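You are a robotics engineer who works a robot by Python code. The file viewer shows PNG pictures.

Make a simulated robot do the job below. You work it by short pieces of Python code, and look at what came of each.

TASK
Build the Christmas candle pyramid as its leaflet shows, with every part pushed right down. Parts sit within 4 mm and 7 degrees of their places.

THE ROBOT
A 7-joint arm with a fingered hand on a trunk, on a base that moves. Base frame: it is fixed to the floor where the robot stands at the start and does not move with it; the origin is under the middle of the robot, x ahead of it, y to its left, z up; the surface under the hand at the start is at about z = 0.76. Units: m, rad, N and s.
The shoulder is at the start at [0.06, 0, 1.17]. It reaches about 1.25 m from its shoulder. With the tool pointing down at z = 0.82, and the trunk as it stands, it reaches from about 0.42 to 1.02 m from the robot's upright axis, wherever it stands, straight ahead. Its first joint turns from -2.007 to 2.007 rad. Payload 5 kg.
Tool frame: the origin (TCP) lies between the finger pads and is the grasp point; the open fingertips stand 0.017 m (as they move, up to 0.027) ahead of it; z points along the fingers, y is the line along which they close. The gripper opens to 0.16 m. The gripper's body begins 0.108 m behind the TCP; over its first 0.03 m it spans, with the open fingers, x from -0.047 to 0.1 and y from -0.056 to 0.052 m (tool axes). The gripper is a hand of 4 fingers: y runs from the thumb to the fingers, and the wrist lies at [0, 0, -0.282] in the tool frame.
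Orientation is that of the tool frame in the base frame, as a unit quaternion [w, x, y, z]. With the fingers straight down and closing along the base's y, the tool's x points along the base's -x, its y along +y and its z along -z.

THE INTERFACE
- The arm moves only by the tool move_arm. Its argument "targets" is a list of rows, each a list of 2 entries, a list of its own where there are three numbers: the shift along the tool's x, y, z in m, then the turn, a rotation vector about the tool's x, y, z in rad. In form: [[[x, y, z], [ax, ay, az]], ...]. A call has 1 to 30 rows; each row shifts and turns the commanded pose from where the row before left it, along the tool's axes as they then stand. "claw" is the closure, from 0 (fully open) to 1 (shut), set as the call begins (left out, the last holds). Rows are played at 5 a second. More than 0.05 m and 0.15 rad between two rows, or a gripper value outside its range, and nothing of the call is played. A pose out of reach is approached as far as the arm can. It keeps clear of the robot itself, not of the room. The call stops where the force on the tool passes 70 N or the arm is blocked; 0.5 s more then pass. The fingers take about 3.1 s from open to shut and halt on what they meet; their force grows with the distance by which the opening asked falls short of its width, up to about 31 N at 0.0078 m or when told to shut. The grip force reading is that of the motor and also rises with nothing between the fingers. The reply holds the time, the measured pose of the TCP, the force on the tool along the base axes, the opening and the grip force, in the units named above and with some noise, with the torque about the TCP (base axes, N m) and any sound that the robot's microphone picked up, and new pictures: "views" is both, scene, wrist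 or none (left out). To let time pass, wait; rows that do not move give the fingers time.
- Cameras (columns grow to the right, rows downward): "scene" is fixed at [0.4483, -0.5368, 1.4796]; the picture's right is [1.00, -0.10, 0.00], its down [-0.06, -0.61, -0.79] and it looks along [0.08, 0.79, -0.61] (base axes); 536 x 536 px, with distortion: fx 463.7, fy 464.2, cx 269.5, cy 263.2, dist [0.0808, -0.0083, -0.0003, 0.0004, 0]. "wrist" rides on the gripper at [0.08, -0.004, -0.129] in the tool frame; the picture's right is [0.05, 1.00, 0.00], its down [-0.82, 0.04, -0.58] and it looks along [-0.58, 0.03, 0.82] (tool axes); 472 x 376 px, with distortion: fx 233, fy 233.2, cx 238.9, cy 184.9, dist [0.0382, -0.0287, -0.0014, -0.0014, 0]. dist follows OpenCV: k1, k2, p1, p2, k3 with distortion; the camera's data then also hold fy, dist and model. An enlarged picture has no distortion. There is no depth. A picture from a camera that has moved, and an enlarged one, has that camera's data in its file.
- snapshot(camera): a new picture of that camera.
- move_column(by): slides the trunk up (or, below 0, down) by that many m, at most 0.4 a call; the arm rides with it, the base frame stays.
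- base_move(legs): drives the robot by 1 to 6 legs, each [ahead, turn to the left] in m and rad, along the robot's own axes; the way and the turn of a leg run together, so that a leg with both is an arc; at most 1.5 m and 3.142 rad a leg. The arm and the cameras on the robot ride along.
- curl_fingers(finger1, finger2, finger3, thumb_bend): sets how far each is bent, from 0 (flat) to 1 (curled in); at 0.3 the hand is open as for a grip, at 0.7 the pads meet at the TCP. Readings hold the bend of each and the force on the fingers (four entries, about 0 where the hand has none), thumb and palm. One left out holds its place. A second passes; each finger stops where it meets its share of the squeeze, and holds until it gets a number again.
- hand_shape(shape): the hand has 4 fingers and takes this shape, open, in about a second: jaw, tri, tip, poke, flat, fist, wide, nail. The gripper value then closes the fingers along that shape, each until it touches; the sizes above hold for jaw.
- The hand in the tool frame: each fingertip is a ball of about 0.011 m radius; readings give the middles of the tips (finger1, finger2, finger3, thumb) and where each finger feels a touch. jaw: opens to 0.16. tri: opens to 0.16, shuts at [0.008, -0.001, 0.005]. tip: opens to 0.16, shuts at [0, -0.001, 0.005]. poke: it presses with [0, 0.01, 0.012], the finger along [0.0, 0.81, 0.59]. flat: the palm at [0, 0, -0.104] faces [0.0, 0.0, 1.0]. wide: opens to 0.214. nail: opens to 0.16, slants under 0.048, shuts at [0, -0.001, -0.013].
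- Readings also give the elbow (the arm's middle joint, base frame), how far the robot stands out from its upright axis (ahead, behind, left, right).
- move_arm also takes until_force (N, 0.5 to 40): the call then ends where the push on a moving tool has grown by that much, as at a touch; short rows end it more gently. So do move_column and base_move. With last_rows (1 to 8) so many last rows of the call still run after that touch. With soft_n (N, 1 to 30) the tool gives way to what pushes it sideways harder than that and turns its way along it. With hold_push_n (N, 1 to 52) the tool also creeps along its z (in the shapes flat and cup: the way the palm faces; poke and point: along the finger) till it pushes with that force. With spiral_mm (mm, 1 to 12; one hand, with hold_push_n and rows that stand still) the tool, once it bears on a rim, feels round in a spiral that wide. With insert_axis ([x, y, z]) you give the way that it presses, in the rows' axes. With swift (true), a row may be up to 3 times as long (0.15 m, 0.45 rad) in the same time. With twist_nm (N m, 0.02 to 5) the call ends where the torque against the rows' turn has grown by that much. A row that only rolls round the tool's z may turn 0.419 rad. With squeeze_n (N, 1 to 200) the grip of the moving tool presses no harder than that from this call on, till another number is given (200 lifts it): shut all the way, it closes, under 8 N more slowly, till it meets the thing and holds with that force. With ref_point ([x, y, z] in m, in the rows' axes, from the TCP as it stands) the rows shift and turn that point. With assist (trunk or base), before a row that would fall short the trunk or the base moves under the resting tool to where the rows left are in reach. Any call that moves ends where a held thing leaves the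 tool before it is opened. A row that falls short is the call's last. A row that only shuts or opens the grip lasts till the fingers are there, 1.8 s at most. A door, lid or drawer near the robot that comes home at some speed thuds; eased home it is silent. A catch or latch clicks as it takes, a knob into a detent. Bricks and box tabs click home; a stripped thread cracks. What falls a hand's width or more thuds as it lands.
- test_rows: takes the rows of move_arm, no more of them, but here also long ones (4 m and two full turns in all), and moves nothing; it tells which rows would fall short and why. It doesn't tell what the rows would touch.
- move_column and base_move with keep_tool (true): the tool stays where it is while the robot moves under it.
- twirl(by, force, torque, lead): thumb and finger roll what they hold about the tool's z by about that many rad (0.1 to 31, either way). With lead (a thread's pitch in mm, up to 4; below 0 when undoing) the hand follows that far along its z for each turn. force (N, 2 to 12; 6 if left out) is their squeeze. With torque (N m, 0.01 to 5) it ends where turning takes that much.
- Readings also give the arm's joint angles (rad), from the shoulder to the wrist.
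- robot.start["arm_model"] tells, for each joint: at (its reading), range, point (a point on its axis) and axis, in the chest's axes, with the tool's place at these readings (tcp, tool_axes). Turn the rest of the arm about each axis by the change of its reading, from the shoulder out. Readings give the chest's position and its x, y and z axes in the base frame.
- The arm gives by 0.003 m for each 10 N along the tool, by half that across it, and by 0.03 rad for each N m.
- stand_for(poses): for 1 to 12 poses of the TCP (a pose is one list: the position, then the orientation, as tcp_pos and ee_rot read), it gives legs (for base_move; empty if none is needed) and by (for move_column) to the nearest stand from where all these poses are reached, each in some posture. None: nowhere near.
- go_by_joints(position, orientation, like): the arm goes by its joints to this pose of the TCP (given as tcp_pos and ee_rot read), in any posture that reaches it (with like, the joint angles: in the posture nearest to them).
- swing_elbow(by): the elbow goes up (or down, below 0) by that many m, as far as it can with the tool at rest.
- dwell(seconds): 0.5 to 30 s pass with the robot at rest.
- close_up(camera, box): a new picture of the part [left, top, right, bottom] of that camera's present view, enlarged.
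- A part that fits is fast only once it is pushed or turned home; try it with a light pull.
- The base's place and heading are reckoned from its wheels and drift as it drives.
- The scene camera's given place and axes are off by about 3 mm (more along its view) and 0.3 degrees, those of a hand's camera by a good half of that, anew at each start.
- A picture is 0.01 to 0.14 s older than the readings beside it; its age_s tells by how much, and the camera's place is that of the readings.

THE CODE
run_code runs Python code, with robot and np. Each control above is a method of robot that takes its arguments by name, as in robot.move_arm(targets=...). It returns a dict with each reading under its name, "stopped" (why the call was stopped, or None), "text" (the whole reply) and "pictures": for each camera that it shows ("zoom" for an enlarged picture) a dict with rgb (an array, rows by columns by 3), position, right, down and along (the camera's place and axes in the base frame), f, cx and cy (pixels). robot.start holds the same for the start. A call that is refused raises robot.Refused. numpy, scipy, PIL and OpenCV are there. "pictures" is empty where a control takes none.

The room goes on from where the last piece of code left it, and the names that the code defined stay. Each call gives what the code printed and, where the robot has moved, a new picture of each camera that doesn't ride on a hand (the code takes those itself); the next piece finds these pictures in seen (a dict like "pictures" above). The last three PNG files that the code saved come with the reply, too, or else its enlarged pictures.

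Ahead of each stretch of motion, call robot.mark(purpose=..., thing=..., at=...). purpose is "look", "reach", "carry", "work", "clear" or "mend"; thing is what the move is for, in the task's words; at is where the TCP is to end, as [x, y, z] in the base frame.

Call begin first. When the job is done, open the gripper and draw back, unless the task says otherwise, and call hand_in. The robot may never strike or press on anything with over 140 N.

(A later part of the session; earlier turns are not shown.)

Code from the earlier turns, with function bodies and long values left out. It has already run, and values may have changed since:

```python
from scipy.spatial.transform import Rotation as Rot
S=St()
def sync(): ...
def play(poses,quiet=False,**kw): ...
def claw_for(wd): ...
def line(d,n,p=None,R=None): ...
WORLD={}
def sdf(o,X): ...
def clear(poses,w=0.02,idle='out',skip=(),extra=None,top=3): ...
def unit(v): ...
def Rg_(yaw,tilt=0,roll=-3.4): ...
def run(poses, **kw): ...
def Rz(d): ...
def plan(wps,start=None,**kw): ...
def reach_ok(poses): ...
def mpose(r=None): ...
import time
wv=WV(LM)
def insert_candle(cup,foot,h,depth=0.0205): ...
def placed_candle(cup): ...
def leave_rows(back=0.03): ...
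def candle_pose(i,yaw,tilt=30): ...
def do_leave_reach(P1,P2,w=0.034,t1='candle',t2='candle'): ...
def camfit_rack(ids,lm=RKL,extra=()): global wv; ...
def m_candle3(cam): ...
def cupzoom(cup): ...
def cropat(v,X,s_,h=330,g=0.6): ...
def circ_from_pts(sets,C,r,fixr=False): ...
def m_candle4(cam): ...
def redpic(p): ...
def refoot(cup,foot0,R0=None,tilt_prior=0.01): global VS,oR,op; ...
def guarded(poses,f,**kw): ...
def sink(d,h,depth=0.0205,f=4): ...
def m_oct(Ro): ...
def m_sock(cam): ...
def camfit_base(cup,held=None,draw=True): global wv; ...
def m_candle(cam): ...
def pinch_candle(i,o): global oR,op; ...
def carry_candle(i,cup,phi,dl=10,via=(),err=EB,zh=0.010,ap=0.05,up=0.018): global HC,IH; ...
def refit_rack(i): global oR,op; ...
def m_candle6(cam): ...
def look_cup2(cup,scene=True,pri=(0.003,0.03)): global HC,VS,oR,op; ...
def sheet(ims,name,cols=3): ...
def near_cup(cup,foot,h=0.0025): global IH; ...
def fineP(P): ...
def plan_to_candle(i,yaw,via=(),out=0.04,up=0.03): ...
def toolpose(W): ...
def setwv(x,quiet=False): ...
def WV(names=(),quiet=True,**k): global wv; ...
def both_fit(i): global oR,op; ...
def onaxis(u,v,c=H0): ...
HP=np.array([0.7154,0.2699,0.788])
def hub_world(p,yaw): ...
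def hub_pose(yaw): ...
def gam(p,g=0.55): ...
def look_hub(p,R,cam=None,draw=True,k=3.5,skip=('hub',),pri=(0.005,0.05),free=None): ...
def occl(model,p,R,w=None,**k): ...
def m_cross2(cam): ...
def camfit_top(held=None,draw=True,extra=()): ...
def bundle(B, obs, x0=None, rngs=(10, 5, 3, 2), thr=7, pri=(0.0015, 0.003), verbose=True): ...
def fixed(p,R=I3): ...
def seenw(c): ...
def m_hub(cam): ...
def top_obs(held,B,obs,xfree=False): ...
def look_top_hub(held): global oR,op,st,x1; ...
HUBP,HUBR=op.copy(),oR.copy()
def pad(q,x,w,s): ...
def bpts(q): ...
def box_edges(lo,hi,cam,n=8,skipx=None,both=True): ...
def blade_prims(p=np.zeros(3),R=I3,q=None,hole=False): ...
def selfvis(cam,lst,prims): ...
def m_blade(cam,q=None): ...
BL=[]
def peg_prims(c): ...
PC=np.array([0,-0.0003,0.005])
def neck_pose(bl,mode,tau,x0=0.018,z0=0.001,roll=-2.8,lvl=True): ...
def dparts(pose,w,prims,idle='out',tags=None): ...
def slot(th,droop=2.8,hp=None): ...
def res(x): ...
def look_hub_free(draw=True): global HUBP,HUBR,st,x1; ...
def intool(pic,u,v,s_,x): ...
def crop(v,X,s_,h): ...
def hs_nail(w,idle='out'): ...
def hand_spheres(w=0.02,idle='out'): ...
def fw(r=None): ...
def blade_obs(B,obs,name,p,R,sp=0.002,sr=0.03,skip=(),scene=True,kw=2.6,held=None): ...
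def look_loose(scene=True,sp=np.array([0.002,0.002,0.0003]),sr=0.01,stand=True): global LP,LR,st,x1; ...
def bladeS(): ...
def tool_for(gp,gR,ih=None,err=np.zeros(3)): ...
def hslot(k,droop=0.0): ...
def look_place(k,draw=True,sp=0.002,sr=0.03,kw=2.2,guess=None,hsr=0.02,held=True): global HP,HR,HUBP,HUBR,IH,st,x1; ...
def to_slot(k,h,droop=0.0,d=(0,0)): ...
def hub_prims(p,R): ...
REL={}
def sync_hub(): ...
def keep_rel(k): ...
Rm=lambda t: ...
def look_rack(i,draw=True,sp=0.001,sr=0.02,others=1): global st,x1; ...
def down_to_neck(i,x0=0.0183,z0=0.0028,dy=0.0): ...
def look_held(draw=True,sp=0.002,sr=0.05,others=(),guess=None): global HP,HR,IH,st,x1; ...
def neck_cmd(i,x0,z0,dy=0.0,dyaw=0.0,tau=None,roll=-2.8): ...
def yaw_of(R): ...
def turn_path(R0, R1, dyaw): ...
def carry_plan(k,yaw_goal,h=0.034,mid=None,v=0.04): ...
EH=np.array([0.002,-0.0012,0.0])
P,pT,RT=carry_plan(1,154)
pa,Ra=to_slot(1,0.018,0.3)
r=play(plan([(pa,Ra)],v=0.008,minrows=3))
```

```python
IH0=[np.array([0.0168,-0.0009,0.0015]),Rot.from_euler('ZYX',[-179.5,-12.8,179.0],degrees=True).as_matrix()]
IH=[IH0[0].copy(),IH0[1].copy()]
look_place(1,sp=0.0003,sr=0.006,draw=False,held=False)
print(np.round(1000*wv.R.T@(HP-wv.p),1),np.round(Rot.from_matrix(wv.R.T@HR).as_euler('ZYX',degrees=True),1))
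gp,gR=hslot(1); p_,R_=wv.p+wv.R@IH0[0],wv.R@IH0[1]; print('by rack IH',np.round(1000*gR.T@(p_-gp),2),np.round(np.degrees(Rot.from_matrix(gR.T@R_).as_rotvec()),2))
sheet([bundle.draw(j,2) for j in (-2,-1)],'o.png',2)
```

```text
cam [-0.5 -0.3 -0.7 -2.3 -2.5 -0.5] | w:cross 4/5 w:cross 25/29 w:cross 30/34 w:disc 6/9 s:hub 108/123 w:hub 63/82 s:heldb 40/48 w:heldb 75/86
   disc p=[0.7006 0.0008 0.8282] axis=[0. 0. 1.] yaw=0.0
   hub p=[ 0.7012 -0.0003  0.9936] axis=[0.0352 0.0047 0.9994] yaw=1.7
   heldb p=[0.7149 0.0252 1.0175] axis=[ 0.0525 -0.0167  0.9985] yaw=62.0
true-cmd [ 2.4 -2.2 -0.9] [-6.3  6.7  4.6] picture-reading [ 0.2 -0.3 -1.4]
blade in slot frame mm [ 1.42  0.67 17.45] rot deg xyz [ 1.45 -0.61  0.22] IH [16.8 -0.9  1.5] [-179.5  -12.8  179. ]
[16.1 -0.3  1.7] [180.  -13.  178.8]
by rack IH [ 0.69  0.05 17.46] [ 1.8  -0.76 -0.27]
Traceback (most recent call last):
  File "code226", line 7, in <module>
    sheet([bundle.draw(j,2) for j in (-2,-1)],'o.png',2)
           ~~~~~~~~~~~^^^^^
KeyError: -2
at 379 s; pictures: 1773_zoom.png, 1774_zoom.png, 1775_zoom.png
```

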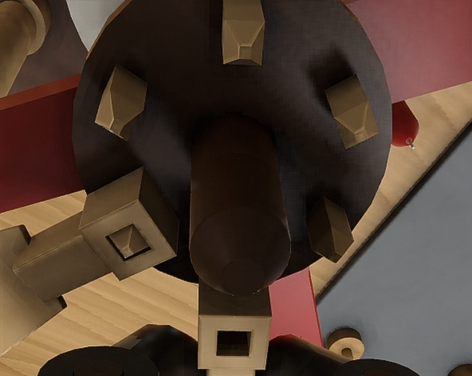

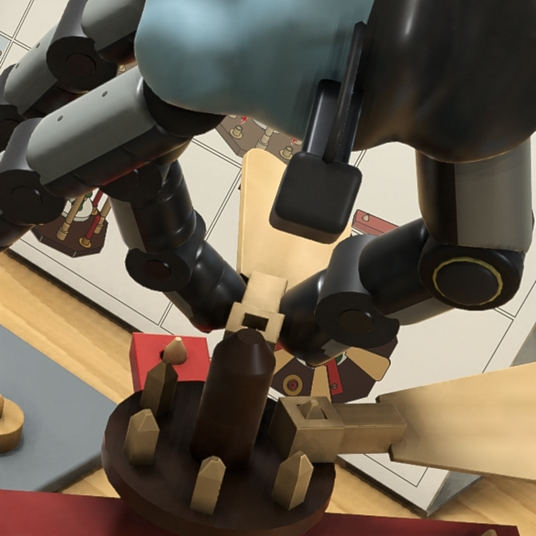

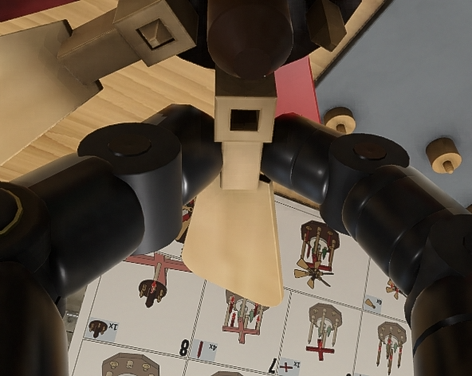

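```python
robot.mark(purpose='work',thing='blade',at=(wv.p-[0,0,0.018]).round(4).tolist())
gp,gR=hslot(1); S.e=mpose()[0]-S.p; p0=S.p.copy()
P=[(p0+gR@np.array([-0.0005,-0.0002,-z]),S.R) for z in (0.003,0.006,0.009,0.012,0.015,0.017,0.0185)]
r=guarded(P,3.0); time.sleep(0.4)
look_place(1,sp=0.0008,sr=0.02,held=False)
print(np.round(1000*wv.R.T@(HP-wv.p),1),np.round(Rot.from_matrix(wv.R.T@HR).as_euler('ZYX',degrees=True),1))
```

```text
stopped: None | time=380.7 tcp_pos=[0.7202, 0.0354, 1.0044] force=[-0.6, 0.6, -0.4] wrist_torque=[0.0, -0.01, 0.0] width=0.0085 grasp_force=4.8 finger forces=[0.0, 5.1, 0.0, 0.1, 5.2, 0.0]
  rows 7 err mm [ 1.9924 -0.7108 -0.0593] mrad [-4.7989  6.3864  1.0984]
   ['touch: [-, [0.0002, 0.0052, 0.0063], -, [0.0, -0.0071, 0.0055]]', "joints allow a turn about the tool's z of: [3.316, -3.142]"]
cam [-0.4 -0.7 -1.7 -3.4 -3.2  0.7] | w:cross 2/2 w:cross 29/33 w:cross 29/37 w:disc 8/11 s:hub 107/121 w:hub 75/87 s:heldb 23/26 w:heldb 20/39
   disc p=[0.7006 0.0008 0.8282] axis=[0. 0. 1.] yaw=0.0
   hub p=[0.7014 0.0002 0.9937] axis=[0.0354 0.0098 0.9993] yaw=1.4
   heldb p=[0.716  0.0251 0.9983] axis=[ 0.0541 -0.0085  0.9985] yaw=62.8
true-cmd [ 2.9 -2.  -0.9] [-7.3  6.6  5.1] picture-reading [ 1.9  0.6 -1.2]
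blade in slot frame mm [ 1.73 -0.77 -1.67] rot deg xyz [ 1.43 -0.43  1.39] IH [16.8 -0.9  1.5] [-179.5  -12.8  179. ]
[15.3 -1.3  2.5] [179.2 -13.4 178.8]
at 381 s; pictures: scene, o.png
```

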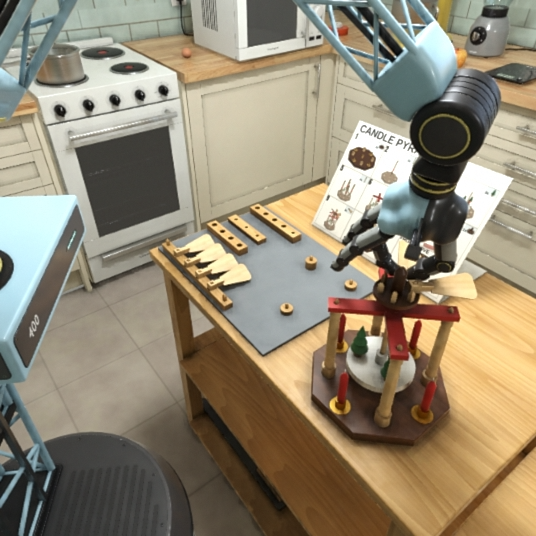

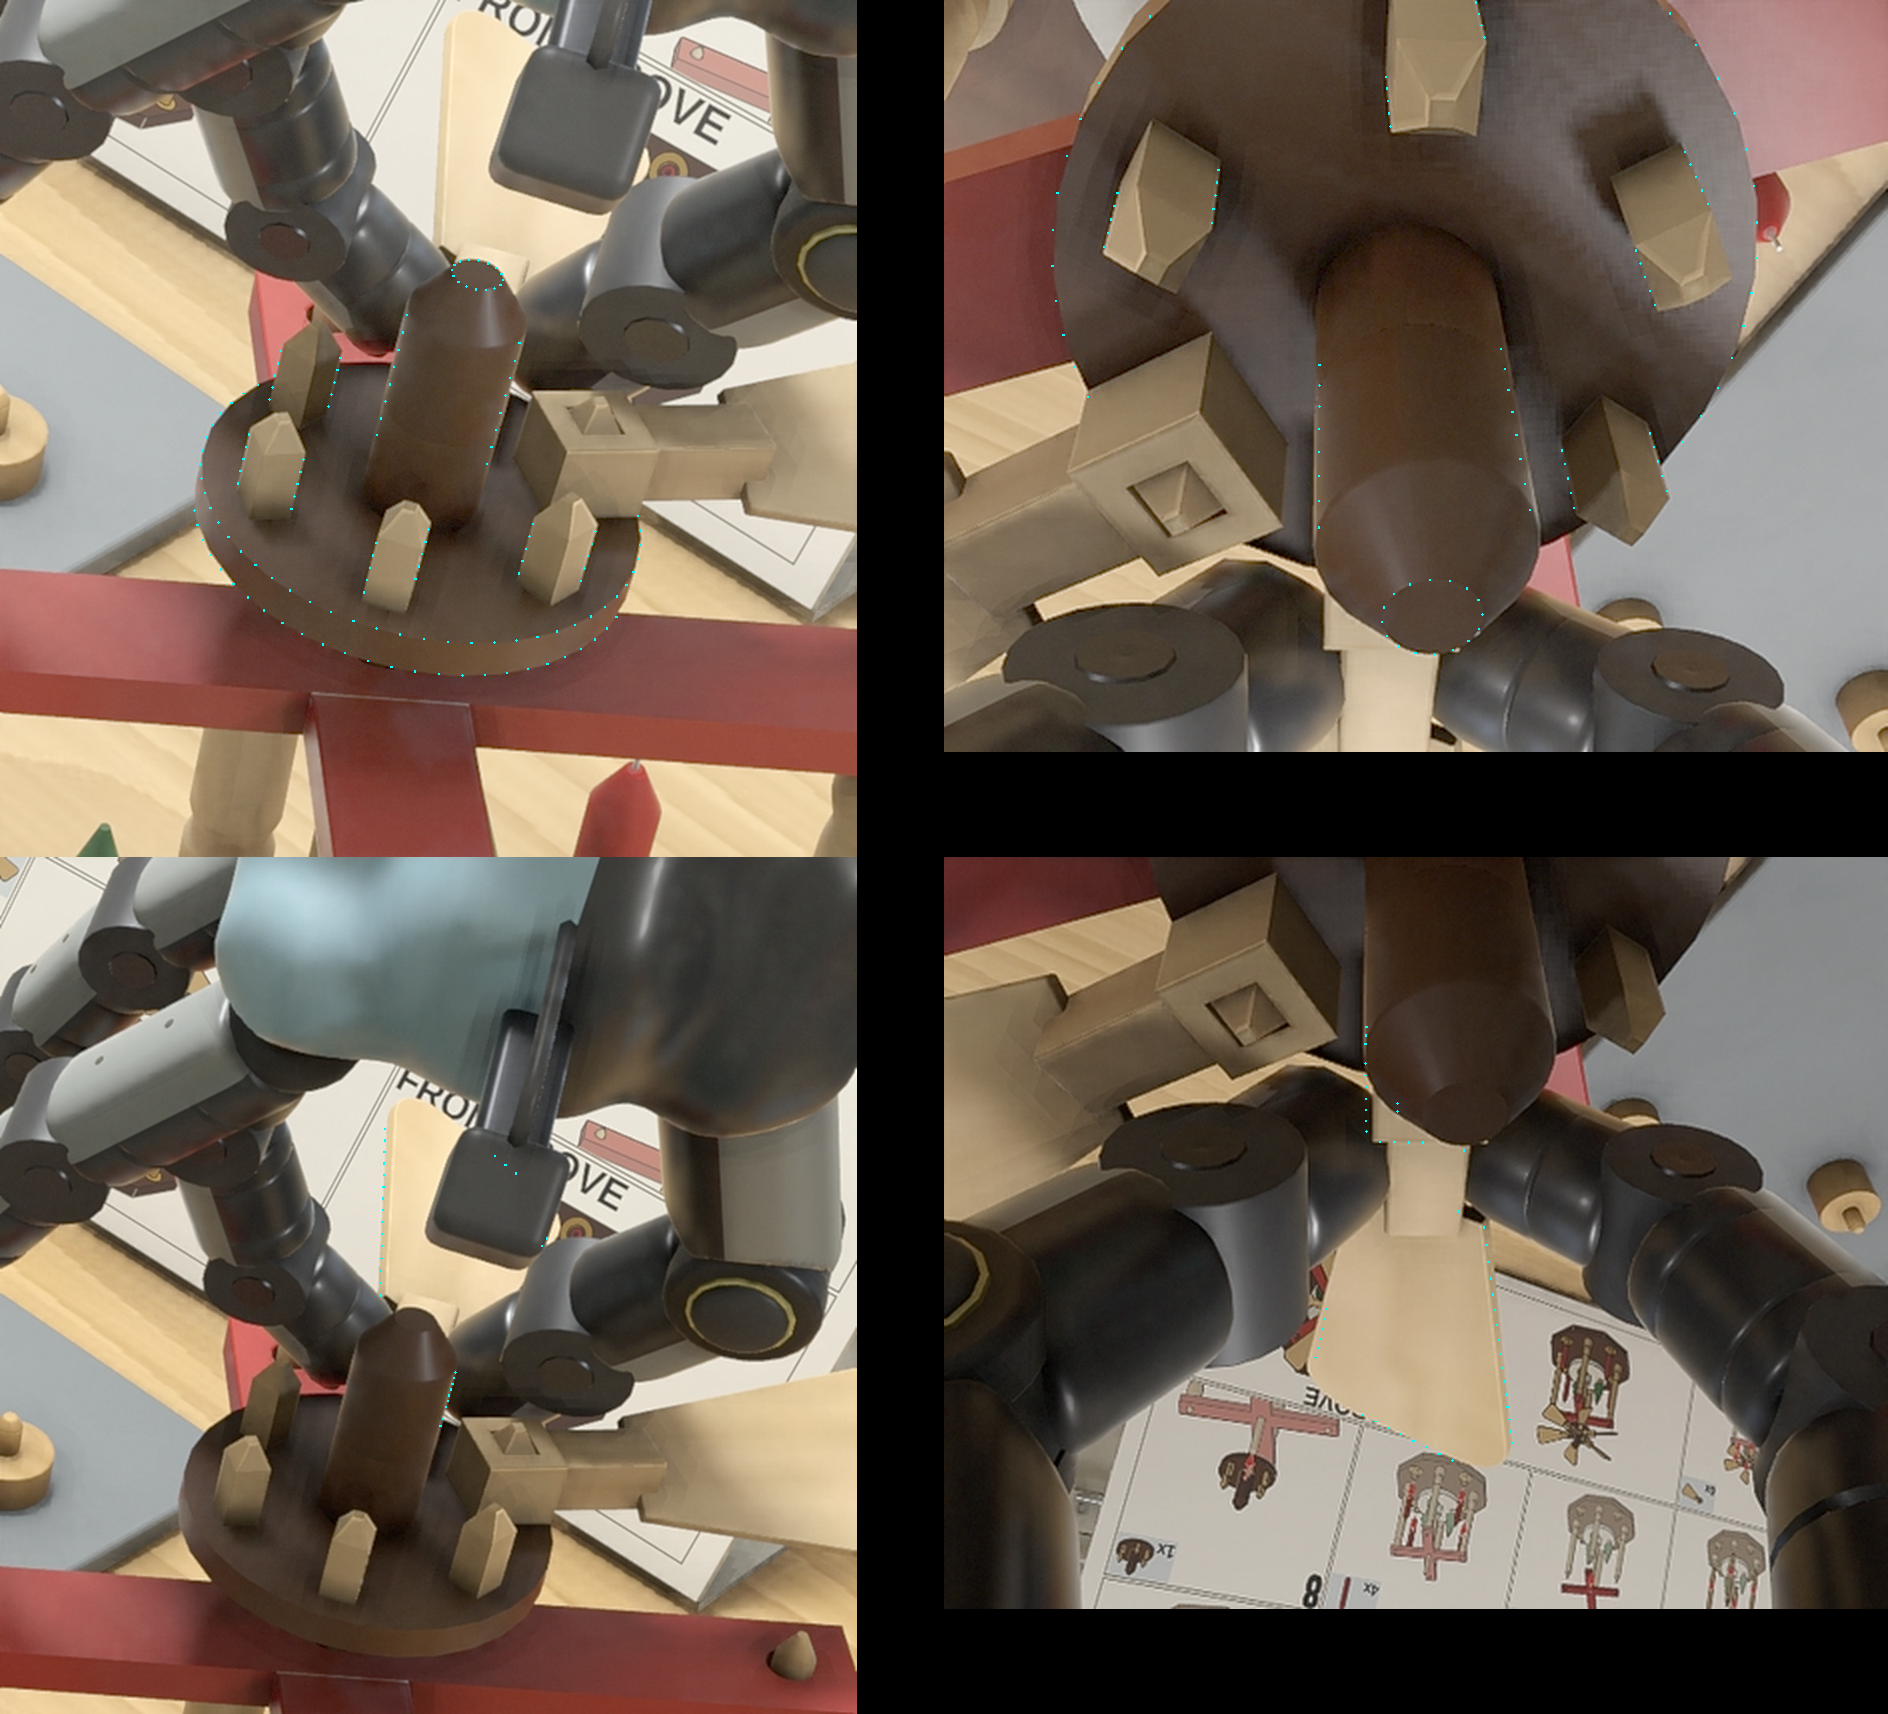

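```python
S.e=mpose()[0]-S.p
r=guarded(line([0,0,-0.0022],2)+[(S.p+[0,0,-0.0022],S.R)]*2,2.5); time.sleep(0.3)
look_place(1,sp=0.0008,sr=0.02,held=False)
print(np.round(1000*wv.R.T@(HP-wv.p),1),np.round(Rot.from_matrix(wv.R.T@HR).as_euler('ZYX',degrees=True),1))
```

```text
stopped: None | time=382.0 tcp_pos=[0.7214, 0.0352, 1.0018] force=[0.2, 1.1, 2.6] wrist_torque=[-0.03, 0.0, -0.01] width=0.0091 grasp_force=10.0 finger forces=[0.1, 8.3, 0.0, 0.0, 8.6, 0.0]
  rows 4 err mm [ 3.1933 -0.9053 -0.4593] mrad [-8.2145  4.357   0.7866]
   ['mean force: [0.32, 0.35, 2.46]', 'touch: [-, [0.0007, 0.0056, 0.0055], -, [-0.0001, -0.0076, 0.0044]]', "joints allow a turn about the tool's z of: [3.316, -3.142]"]
cam [-0.1 -1.5 -0.7 -1.5 -1.9 -0.5] | w:cross 2/2 w:cross 28/34 w:cross 21/33 w:disc 11/11 s:hub 110/123 w:hub 76/84 s:heldb 23/27 w:heldb 21/37
   disc p=[0.7008 0.0007 0.8282] axis=[0. 0. 1.] yaw=0.0
   hub p=[ 0.7015 -0.0001  0.9939] axis=[0.0313 0.0276 0.9991] yaw=1.6
   heldb p=[0.7156 0.0247 0.9979] axis=[0.0664 0.0141 0.9977] yaw=63.0
true-cmd [ 2.8 -2.1  0. ] [-5.7  4.2  4.9] picture-reading [0.5 0.2 1.3]
blade in slot frame mm [ 1.34 -0.64 -1.96] rot deg xyz [2.14 0.25 1.27] IH [16.8 -0.9  1.5] [-179.5  -12.8  179. ]
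[15.5 -1.1  1.7] [179.1 -15.  179. ]
at 382 s; pictures: scene, o.png
```

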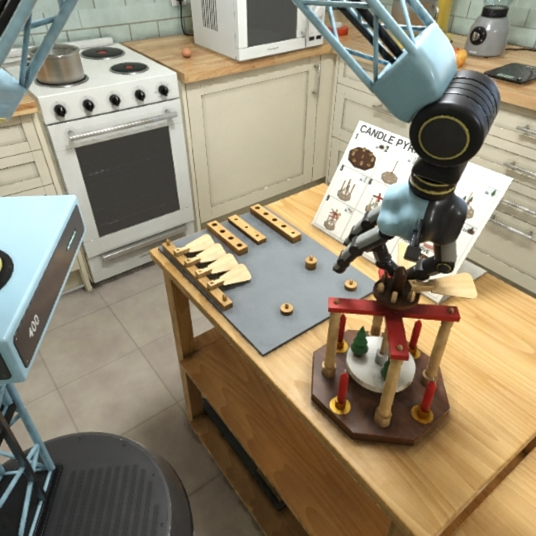

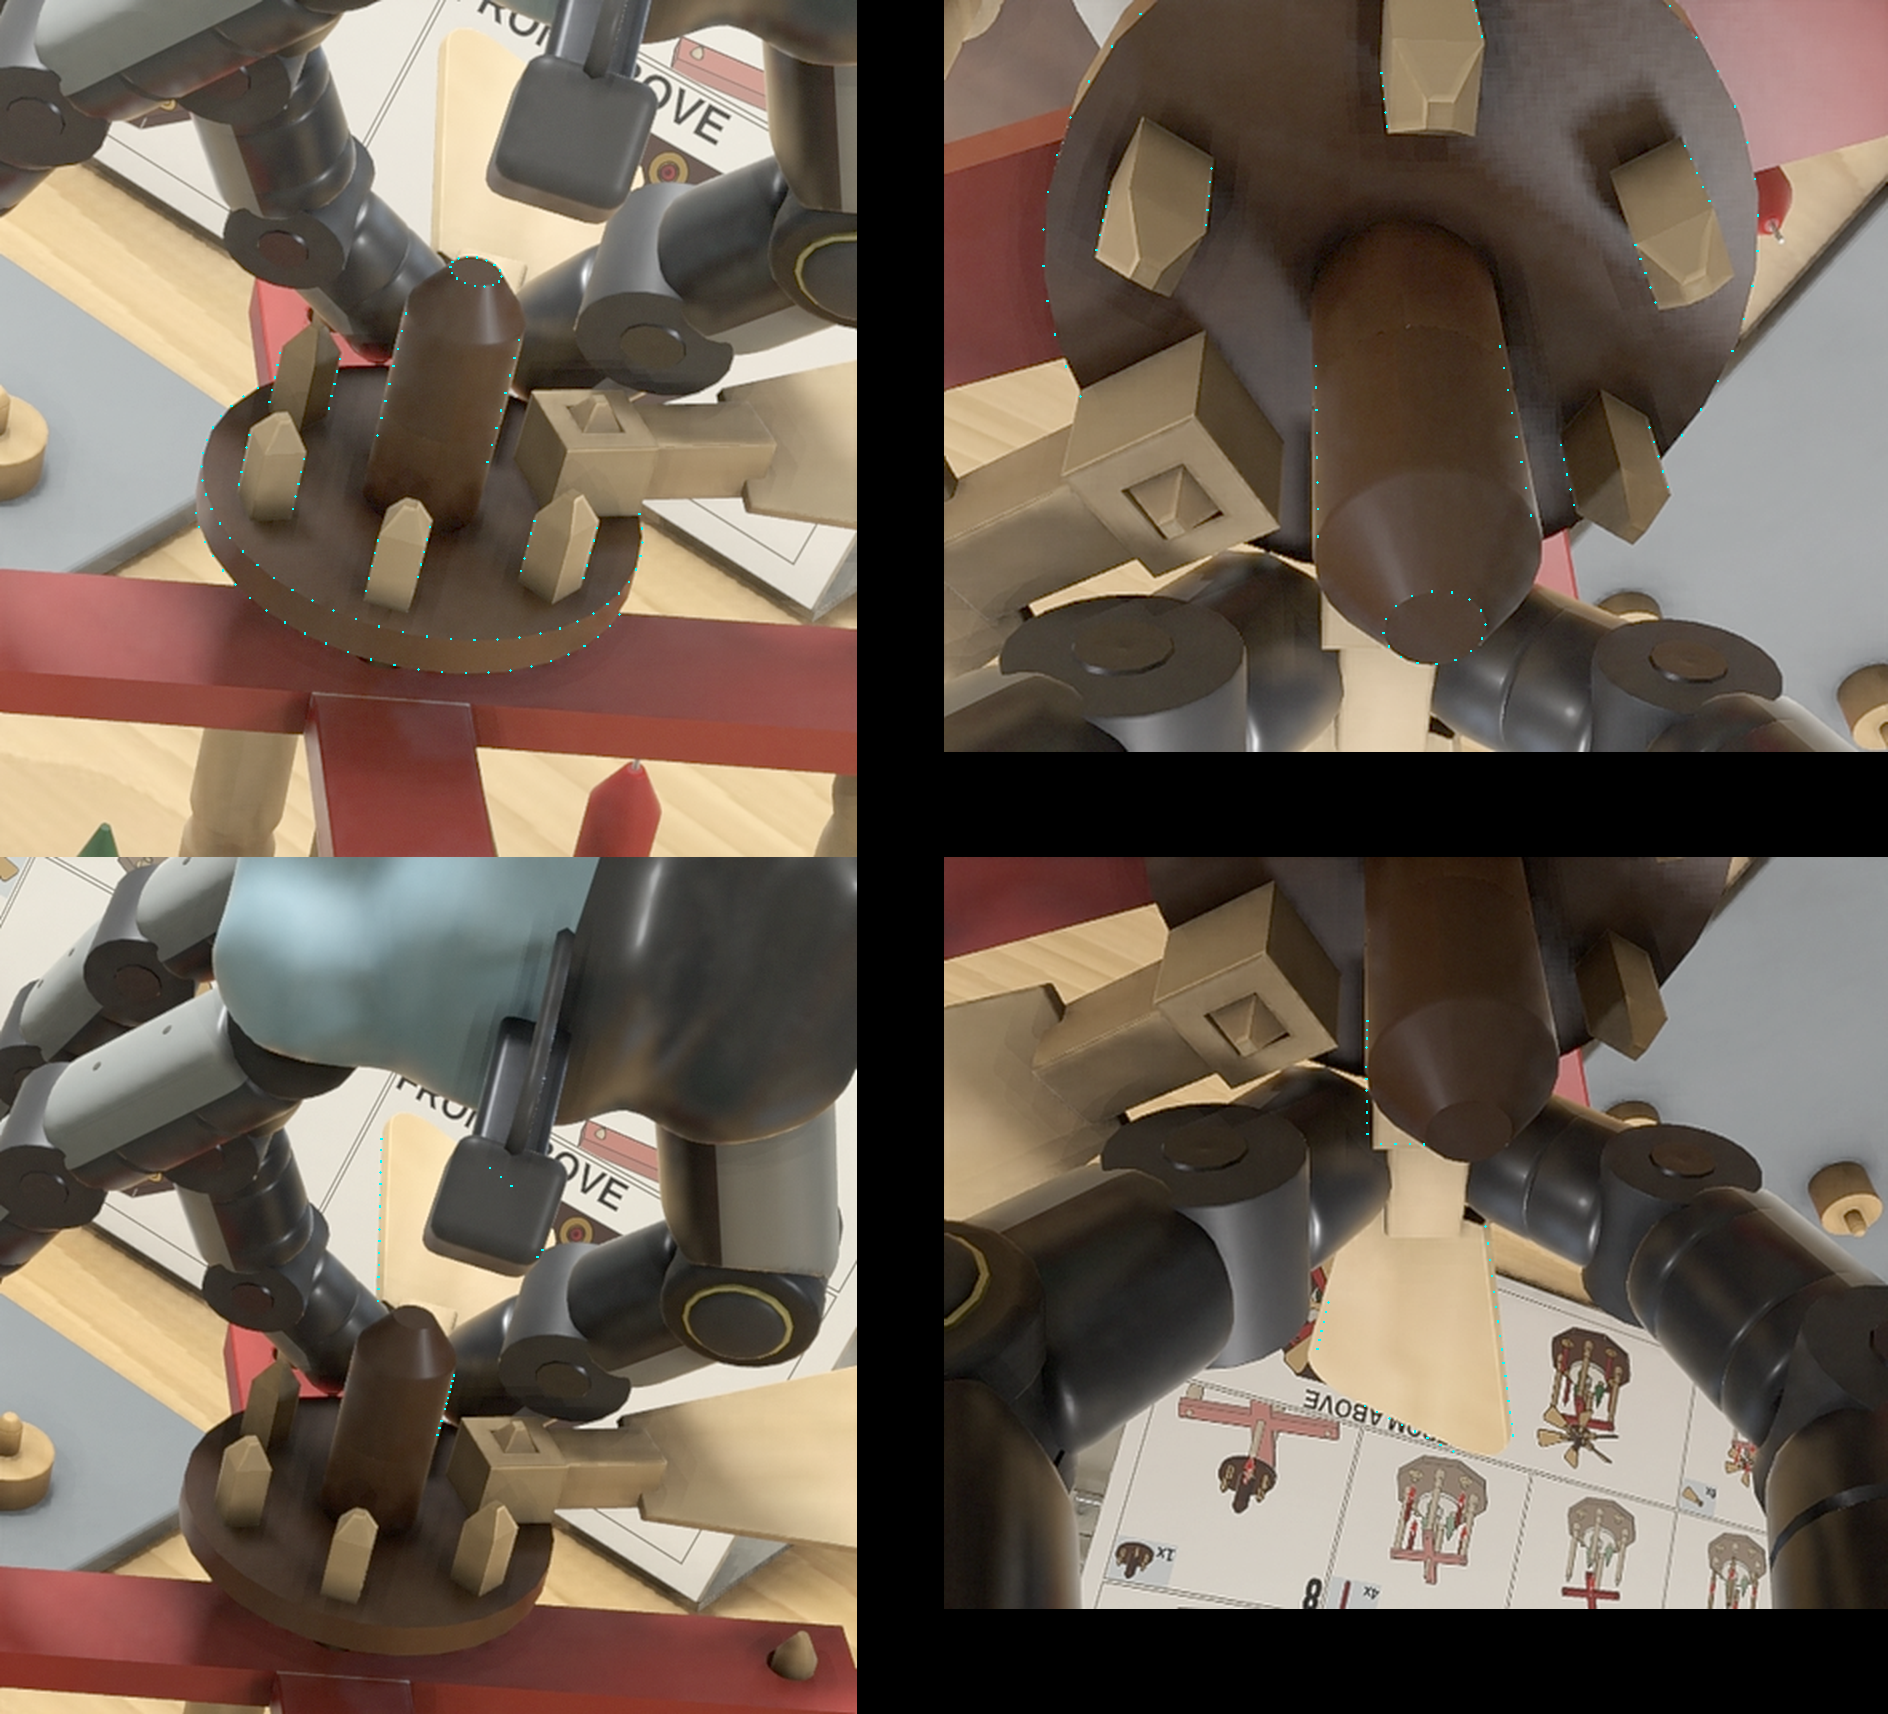

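```python
H=hand_spheres(0.0122,'out'); print(np.round(1000*H[H[:,4]==1][:, :4],1)); print(np.round(1000*H[H[:,4]==3][:, :4],1))
i=3
for tau in (9,12,15):
  for x0 in (0.0168,0.0175):
    p,R=BL[i]; az=np.degrees(np.arctan2(R[1,0],R[0,0])); Rg=Rg_(az+90+1.0,tau,-2.8)
    row=[]
    for z0 in (0.001,0.002,0.003):
        pg=p+R@[x0,0.0003,z0]-Rg@PC; X=pg+H[:,:3]@Rg.T; d=sdf(WORLD['brack'][0],X)-H[:,3]
        big=(H[:,3]>0.005); th=H[:,4]==1; fi=H[:,4]==3
        row.append(tuple(np.round(1000*np.array([d[th&big].min(),d[th&~big].min(),d[fi&big].min(),d[fi&~big].min()]),1)))
    print(tau,x0,[tuple(float(a) for a in q) for q in row])
```

```text
[[  0.  -28.1 -19.   12.5]
 [  0.  -25.5 -13.2  12.5]
 [  0.  -22.8  -7.5  12.5]
 [  0.  -20.2  -1.7  12.5]
 [  0.  -17.6   4.   12.5]
 [ -7.  -20.6  15.5   3. ]
 [  0.  -20.6  15.5   3. ]
 [  7.  -20.6  15.5   3. ]]
[[  0.   33.9 -14.   11. ]
 [  0.   29.2  -9.   11. ]
 [  0.   24.5  -4.   11. ]
 [  0.   19.8   1.   11. ]
 [  0.   15.1   6.   11. ]
 [ -6.   18.1  15.5   3. ]
 [  0.   18.1  15.5   3. ]
 [  6.   18.1  15.5   3. ]]
9 0.0168 [(-1.9, -1.0, -1.1, -1.0), (-1.1, -0.9, -0.3, -1.0), (-0.3, -0.9, 0.6, -0.9)]
9 0.0175 [(-1.5, -0.3, -0.6, -0.3), (-0.7, -0.2, 0.2, -0.3), (0.1, -0.2, 1.0, -0.2)]
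12 0.0168 [(-1.9, -0.3, -1.0, -0.5), (-1.1, -0.3, -0.2, -0.4), (-0.3, -0.2, 0.6, -0.4)]
12 0.0175 [(-1.5, 0.4, -0.6, 0.2), (-0.7, 0.4, 0.2, 0.3), (0.1, 0.5, 1.0, 0.3)]
15 0.0168 [(-1.9, 0.3, -1.0, 0.1), (-1.1, 0.4, -0.2, 0.1), (-0.3, 0.4, 0.6, 0.2)]
15 0.0175 [(-1.5, 1.0, -0.6, 0.8), (-0.7, 1.1, 0.2, 0.8), (0.1, 1.1, 1.0, 0.9)]
at 382 s; pictures: none, as the robot has not moved
```

```python
TAU=12; ER=np.array([0.003,-0.0002,-0.0008]); WOP=0.0225
def back_plan(i,mid=None):
    p,R=BL[i]; az=np.degrees(np.arctan2(R[1,0],R[0,0])); Rg=Rg_(az+91,TAU,-2.8); pg=p+R@[0.0172,0.0003,0.002]-Rg@PC
    p0=S.p.copy(); out=unit((wv.p-HUBP)*[1,1,0]); up=HUBR[:,2]
    P1=[(p0+up*0.0008,S.R),(p0+up*0.001,S.R),(p0+up*0.002,S.R),(p0+up*0.007+0.0005*out,S.R),(p0+up*0.018+0.001*out,S.R),(p0+up*0.035+0.002*out,S.R)]
    y0=YAWNOW; dy=az+91-y0; dy=dy+((yaw_of(Rg)-yaw_of(S.R)-dy+180)%360-180); Rm=turn_path(S.R,Rg,dy); print('turn',round(dy))
    mid=mid or [(np.array([0.60,0.15,1.10]),0.3),(0.55*pg+0.45*np.array([0.60,0.15,0])+[0,0,0.55],0.75)]
    P2=plan([(p0+up*0.085+0.004*out,Rm(0.03))]+[(p_,Rm(t)) for p_,t in mid]+[(pg-ER+[0,0,0.10],Rg),(pg-ER+[0,0,0.035],Rg)],start=P1[-1],blend=0.05,v0=0.6,w=0.14)
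    print('leave',clear([(p_+wv.err,R_) for p_,R_ in fineP(P1)],w=0.0235,idle='both',top=3)); print(len(P2),'path',clear(fineP(P2),w=0.0235,idle='both',top=3)); print(reach_ok(P1+P2))
    return P1,P2,pg
REL[1]=(np.array([0,0,0.0005]),Rot.from_rotvec(np.radians([-1.5,2.8,0])).as_matrix()); sync_hub()
YAWNOW=152
P1,P2,pg=back_plan(3)
```

```text
turn -28
leave [(1.9, 'hub', 'thumbtip', 0), (1.9, 'pb0', 'thumbtip', 0), (2.6, 'pb1', 'f2tip', 8)]
19 path [(20.4, 'blade3', 'thumbtip', 54), (23.2, 'pegs', 'thumbtip', 54), (24.9, 'blade2', 'thumbtip', 54)]
every row is in reach
at 382 s; pictures: scene
```

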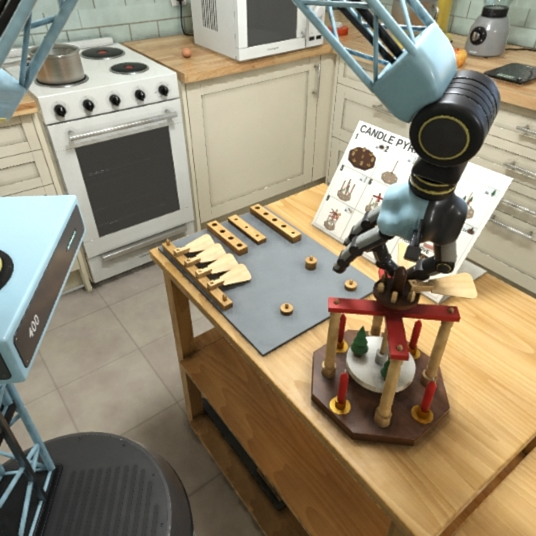

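```python
robot.mark(purpose='clear',thing='blade',at=P1[-1][0].round(4).tolist())
r=play(P1,claw=claw_for(WOP)); time.sleep(0.3); assert not r['stopped']
def look_seated(k,draw=True):
    WORLD.pop('pb%d'%k,None); gp,gR=hslot(k); dp,dR=REL[k]
    look_place(k,guess=(gp+gR@dp,gR@dR),held=False,sp=0.001,sr=0.03,hsr=0.03,draw=draw); keep_rel(k)
look_seated(1)
```

```text
stopped: None | time=384.5 tcp_pos=[0.7234, 0.0387, 1.0366] force=[-0.3, 0.2, -0.6] wrist_torque=[0.0, 0.03, 0.02] width=0.0241 grasp_force=0.0 finger forces=[0.0, 0.0, 0.0, 0.1, 0.0, 0.0]
  rows 6 err mm [ 3.1359 -0.1245 -0.6289] mrad [-8.2145  4.357   0.7866]
   ["joints allow a turn about the tool's z of: [3.316, -3.142]"]
cam [-0.1  0.2 -1.8 -1.5 -1.1  2.7] | w:cross 14/19 w:cross 10/19 w:cross 19/40 w:disc 6/6 s:hub 106/119 w:hub 79/91 s:heldb 26/26 w:heldb 49/64
   disc p=[0.7009 0.0007 0.8282] axis=[0. 0. 1.] yaw=0.0
   hub p=[0.7013 0.0001 0.9939] axis=[0.0282 0.0214 0.9994] yaw=1.7
   heldb p=[0.7144 0.024  1.0002] axis=[0.0252 0.0672 0.9974] yaw=61.9
true-cmd [ 2.5 -2.  -0.6] [-6.5  2.8  4.4] picture-reading [-0.1 -0.6 -1.2]
blade in slot frame mm [-0.05 -0.06  0.13] rot deg xyz [-1.39  2.24  0.14] IH [16.8 -0.9  1.5] [-179.5  -12.8  179. ]
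at 384 s; pictures: scene, o.png
```

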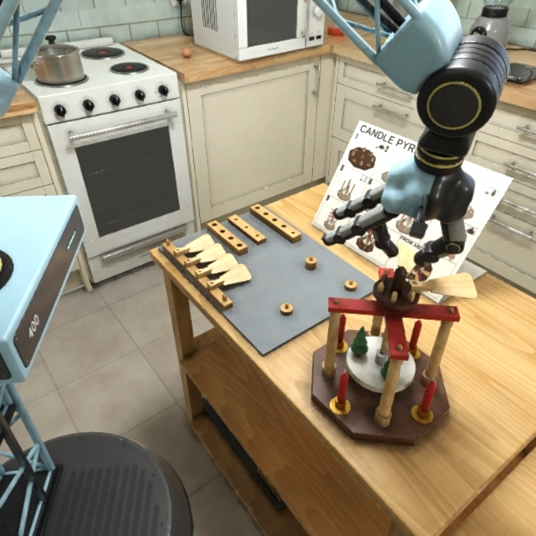

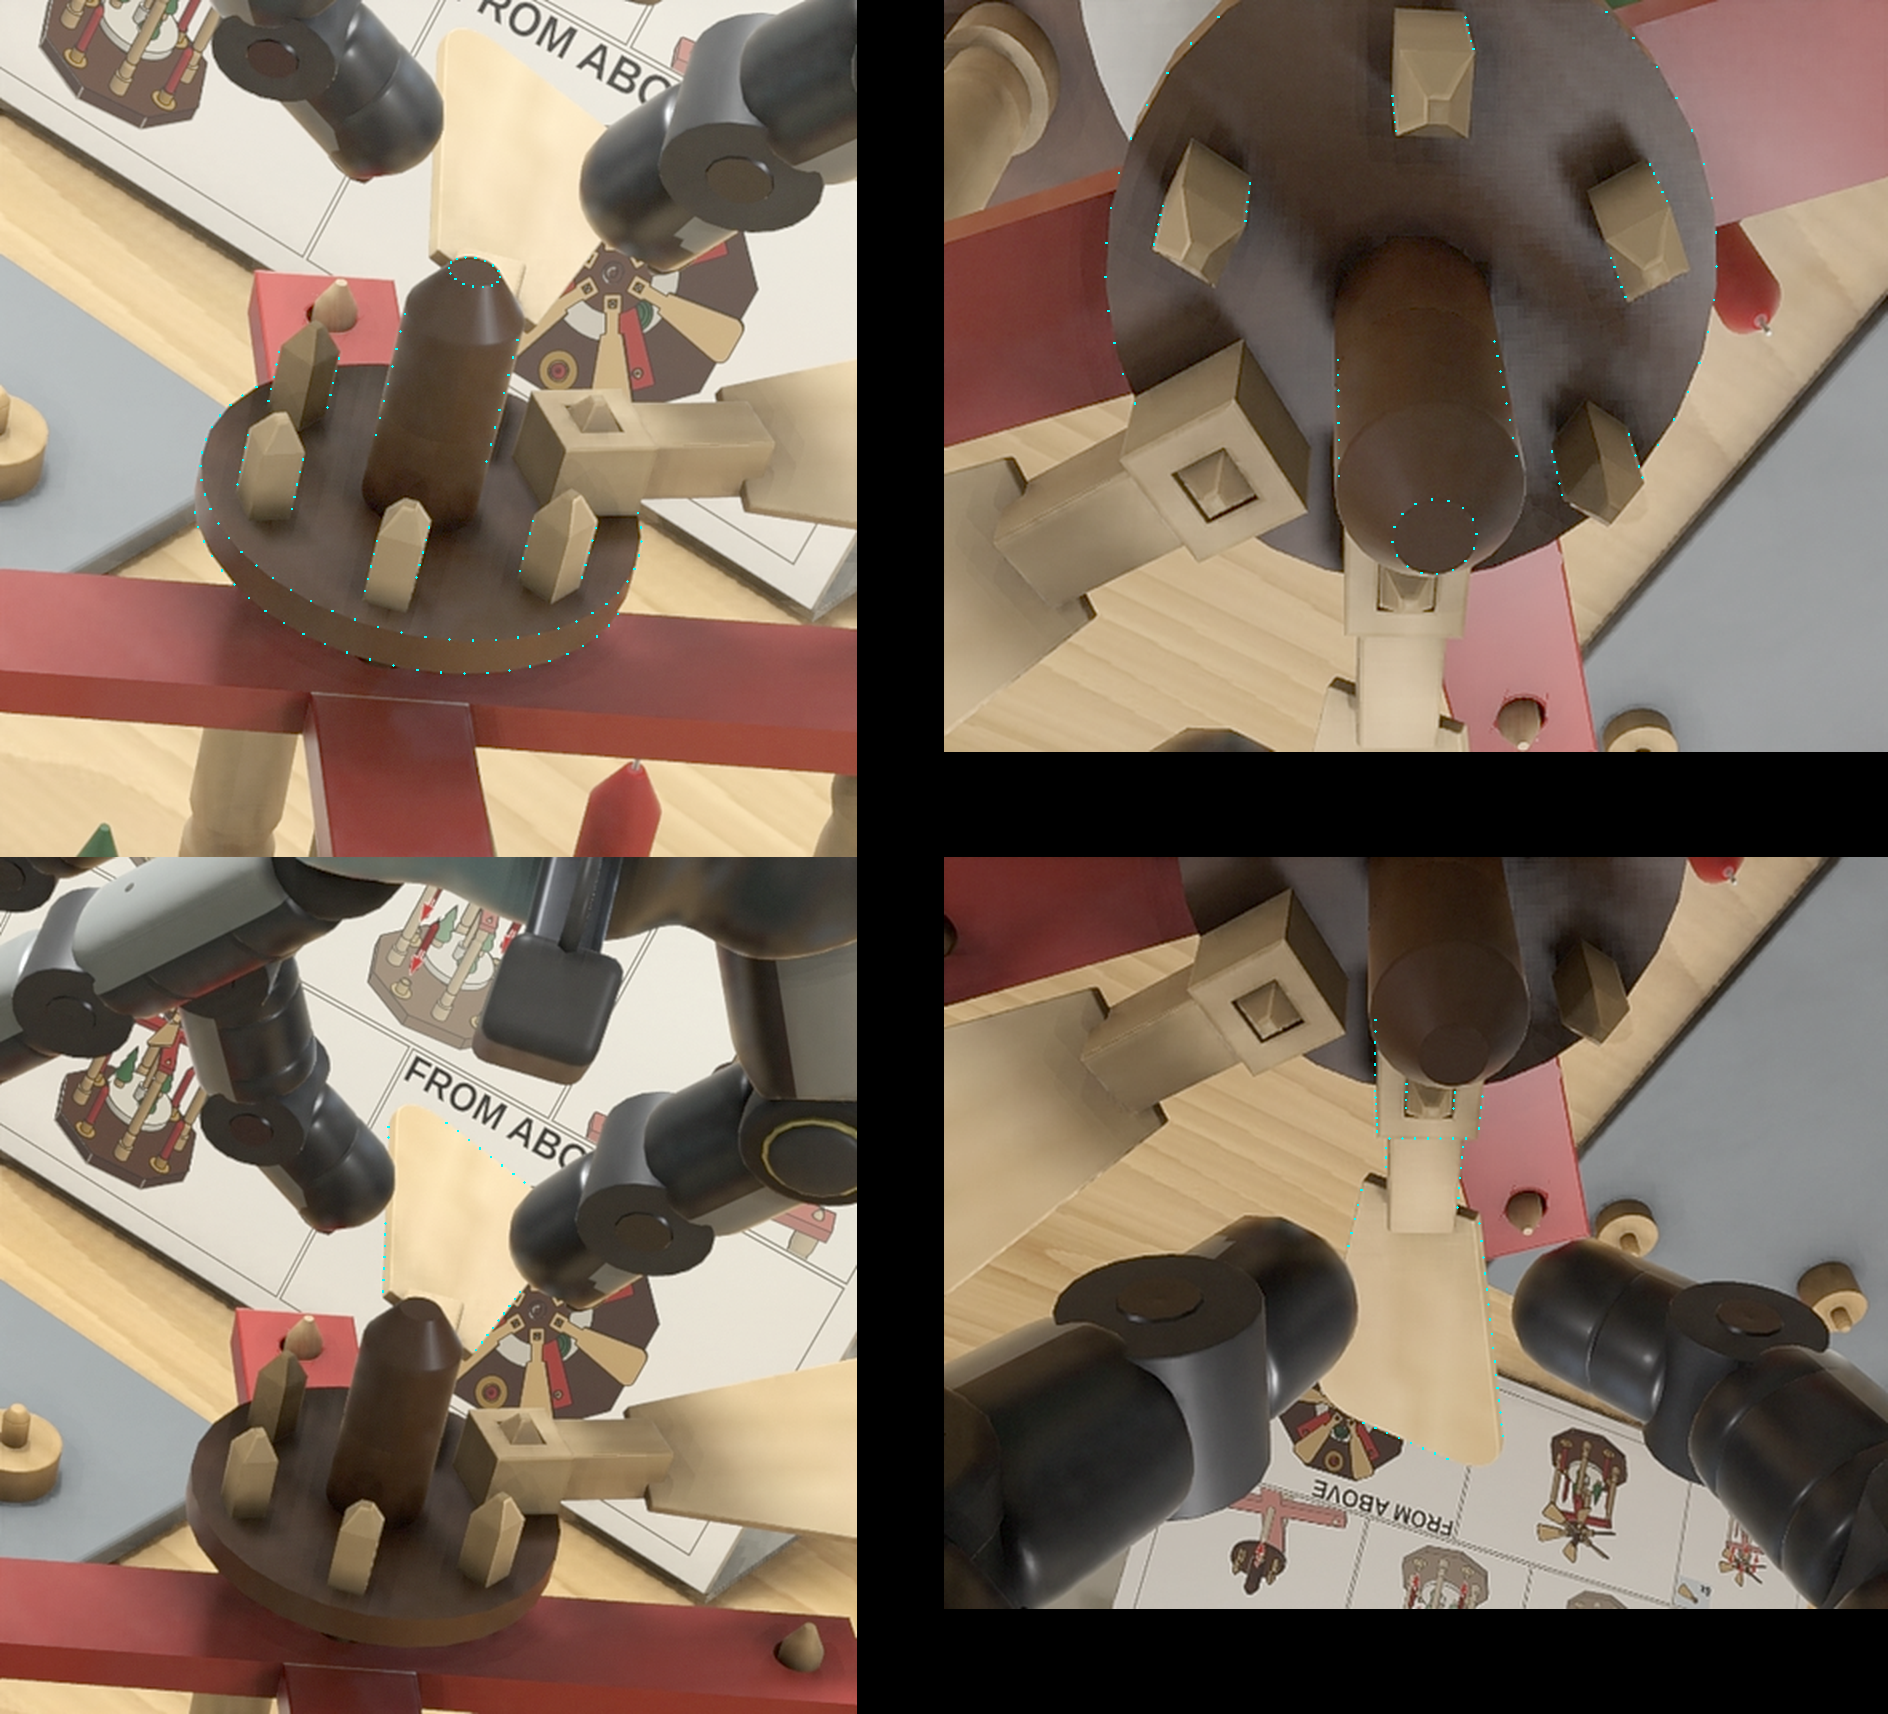

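```python
robot.mark(purpose='reach',thing='blade',at=pg.round(4).tolist())
r=run(P2); time.sleep(0.4); assert not r['stopped']; print(r['joint angles'],fw())
look_rack(3)
```

```text
stopped: None | time=389.1 tcp_pos=[0.3239, 0.4234, 0.8336] force=[-0.2, -0.2, 0.4] wrist_torque=[0.0, 0.02, 0.0] width=0.0241 grasp_force=0.1 finger forces=[0.1, 0.0, 0.0, 0.0, 0.1, 0.0]
  rows 19 err mm [ 1.1138  1.4326 -0.7253] mrad [-2.2212 -3.7087 -5.1726]
   ["joints allow a turn about the tool's z of: [2.443, -4.712]"]
[-1.037, 0.599, 0.014, 2.365, -2.042, 0.07, 0.934] 0.024199999999999996
cam [-0.8 -0.1  0.9 -0.6  0.3 -0.7] | s:blade3 105/123 w:blade3 79/87 s:blade2 106/124 w:blade2 91/100
   blade3 p=[0.3114 0.4153 0.7929] axis=[0.0405 0.0305 0.9987] yaw=32.0
   blade2 p=[0.3394 0.3705 0.7926] axis=[0.0347 0.0339 0.9988] yaw=31.7
true-cmd [ 3.   1.3 -1. ] [-0.5 -4.5 -2.2] picture-reading [0.9 0.2 0.5]
pinch point in blade frame [16.12  1.28 37.04] ball mid [16.4   0.67 37.4 ] tool y in blade [-0.029  0.998  0.048]
at 389 s; pictures: scene, o.png
```

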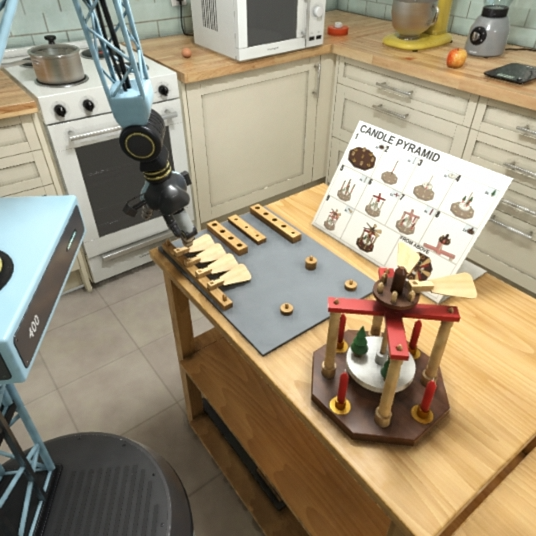

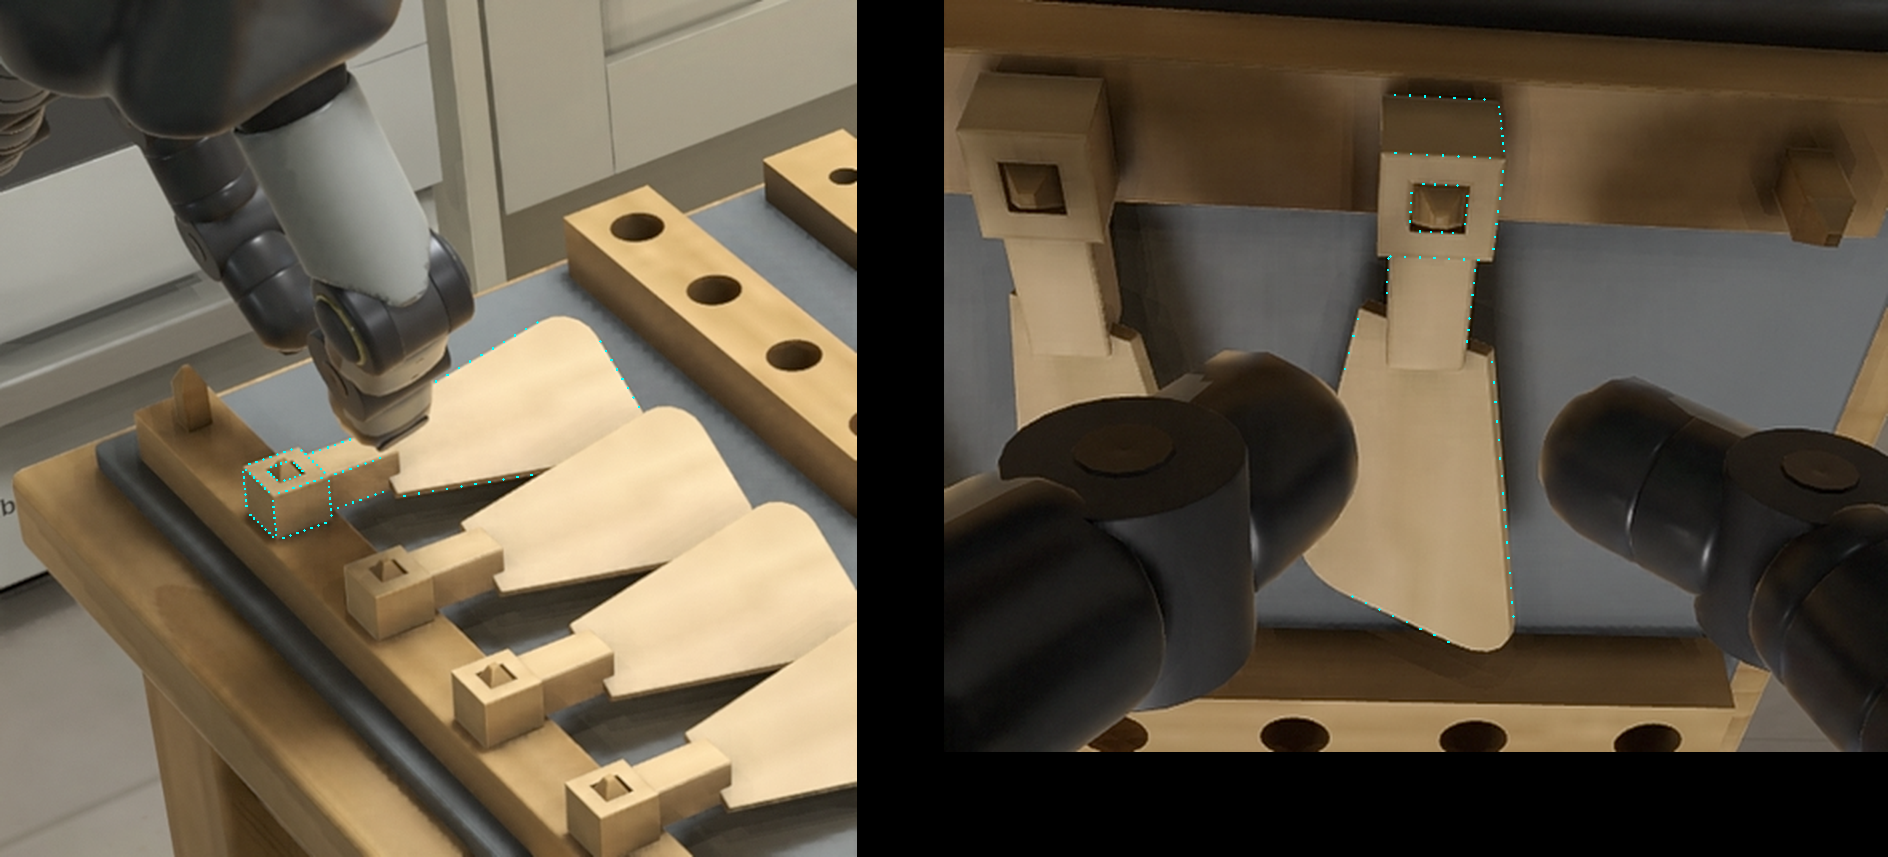

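```python
def down_to_neck(i,x0=0.0170,z0=0.002,dy=0.0006,dyaw=1.0):
    pc,Rc=neck_cmd(i,x0,z0,dy,dyaw); S.e=mpose()[0]-S.p
    h=S.p[2]-pc[2]
    P=[(pc+[0,0,h*f],Rc) for f in (0.78,0.55,0.35,0.2,0.08,0)]
    print(clear([(p+wv.err,R) for p,R in fineP(P)],w=fw(),idle='out',top=3),reach_ok(P))
    r=guarded(P,2.5); time.sleep(0.4); print(r['joint angles']); return r
r=down_to_neck(3)
look_rack(3)
```

```text
[(-1.3, 'brack', 'thumbtip', 15), (3.7, 'blade3', 'thumbtip', 15), (5.7, 'blade2', 'thumb', 15)] every row is in reach
stopped: None | time=391.1 tcp_pos=[0.3254, 0.4205, 0.7999] force=[0.3, 0.4, 0.0] wrist_torque=[0.02, -0.02, 0.04] width=0.0241 grasp_force=0.2 finger forces=[0.0, 0.0, 0.1, 0.0, 0.7, 0.1]
  rows 6 err mm [ 2.9204 -0.2815  0.6122] mrad [-1.7797  2.4865 -5.657 ]
   ['touch: [-, -, -, [0.0086, -0.0248, 0.0121]]', "joints allow a turn about the tool's z of: [2.618, -4.712]"]
[-0.866, 0.688, 0.19, 2.353, -2.135, 0.187, 0.979]
cam [ 0.4 -0.2  0.3  0.  -0.5 -1.2] | s:blade3 72/79 w:blade3 86/107 s:blade2 105/122 w:blade2 84/89
   blade3 p=[0.3113 0.4151 0.793 ] axis=[0.0407 0.0284 0.9988] yaw=31.8
   blade2 p=[0.3394 0.3703 0.7928] axis=[0.0375 0.0333 0.9987] yaw=32.0
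true-cmd [ 4.1  0.1 -0.1] [ 0.6  1.5 -2.9] picture-reading [ 1.4 -0.1 -0.4]
pinch point in blade frame [17.37 -0.72  2.79] ball mid [17.66 -1.33  3.14] tool y in blade [-0.033  0.998  0.053]
at 391 s; pictures: scene, o.png
```

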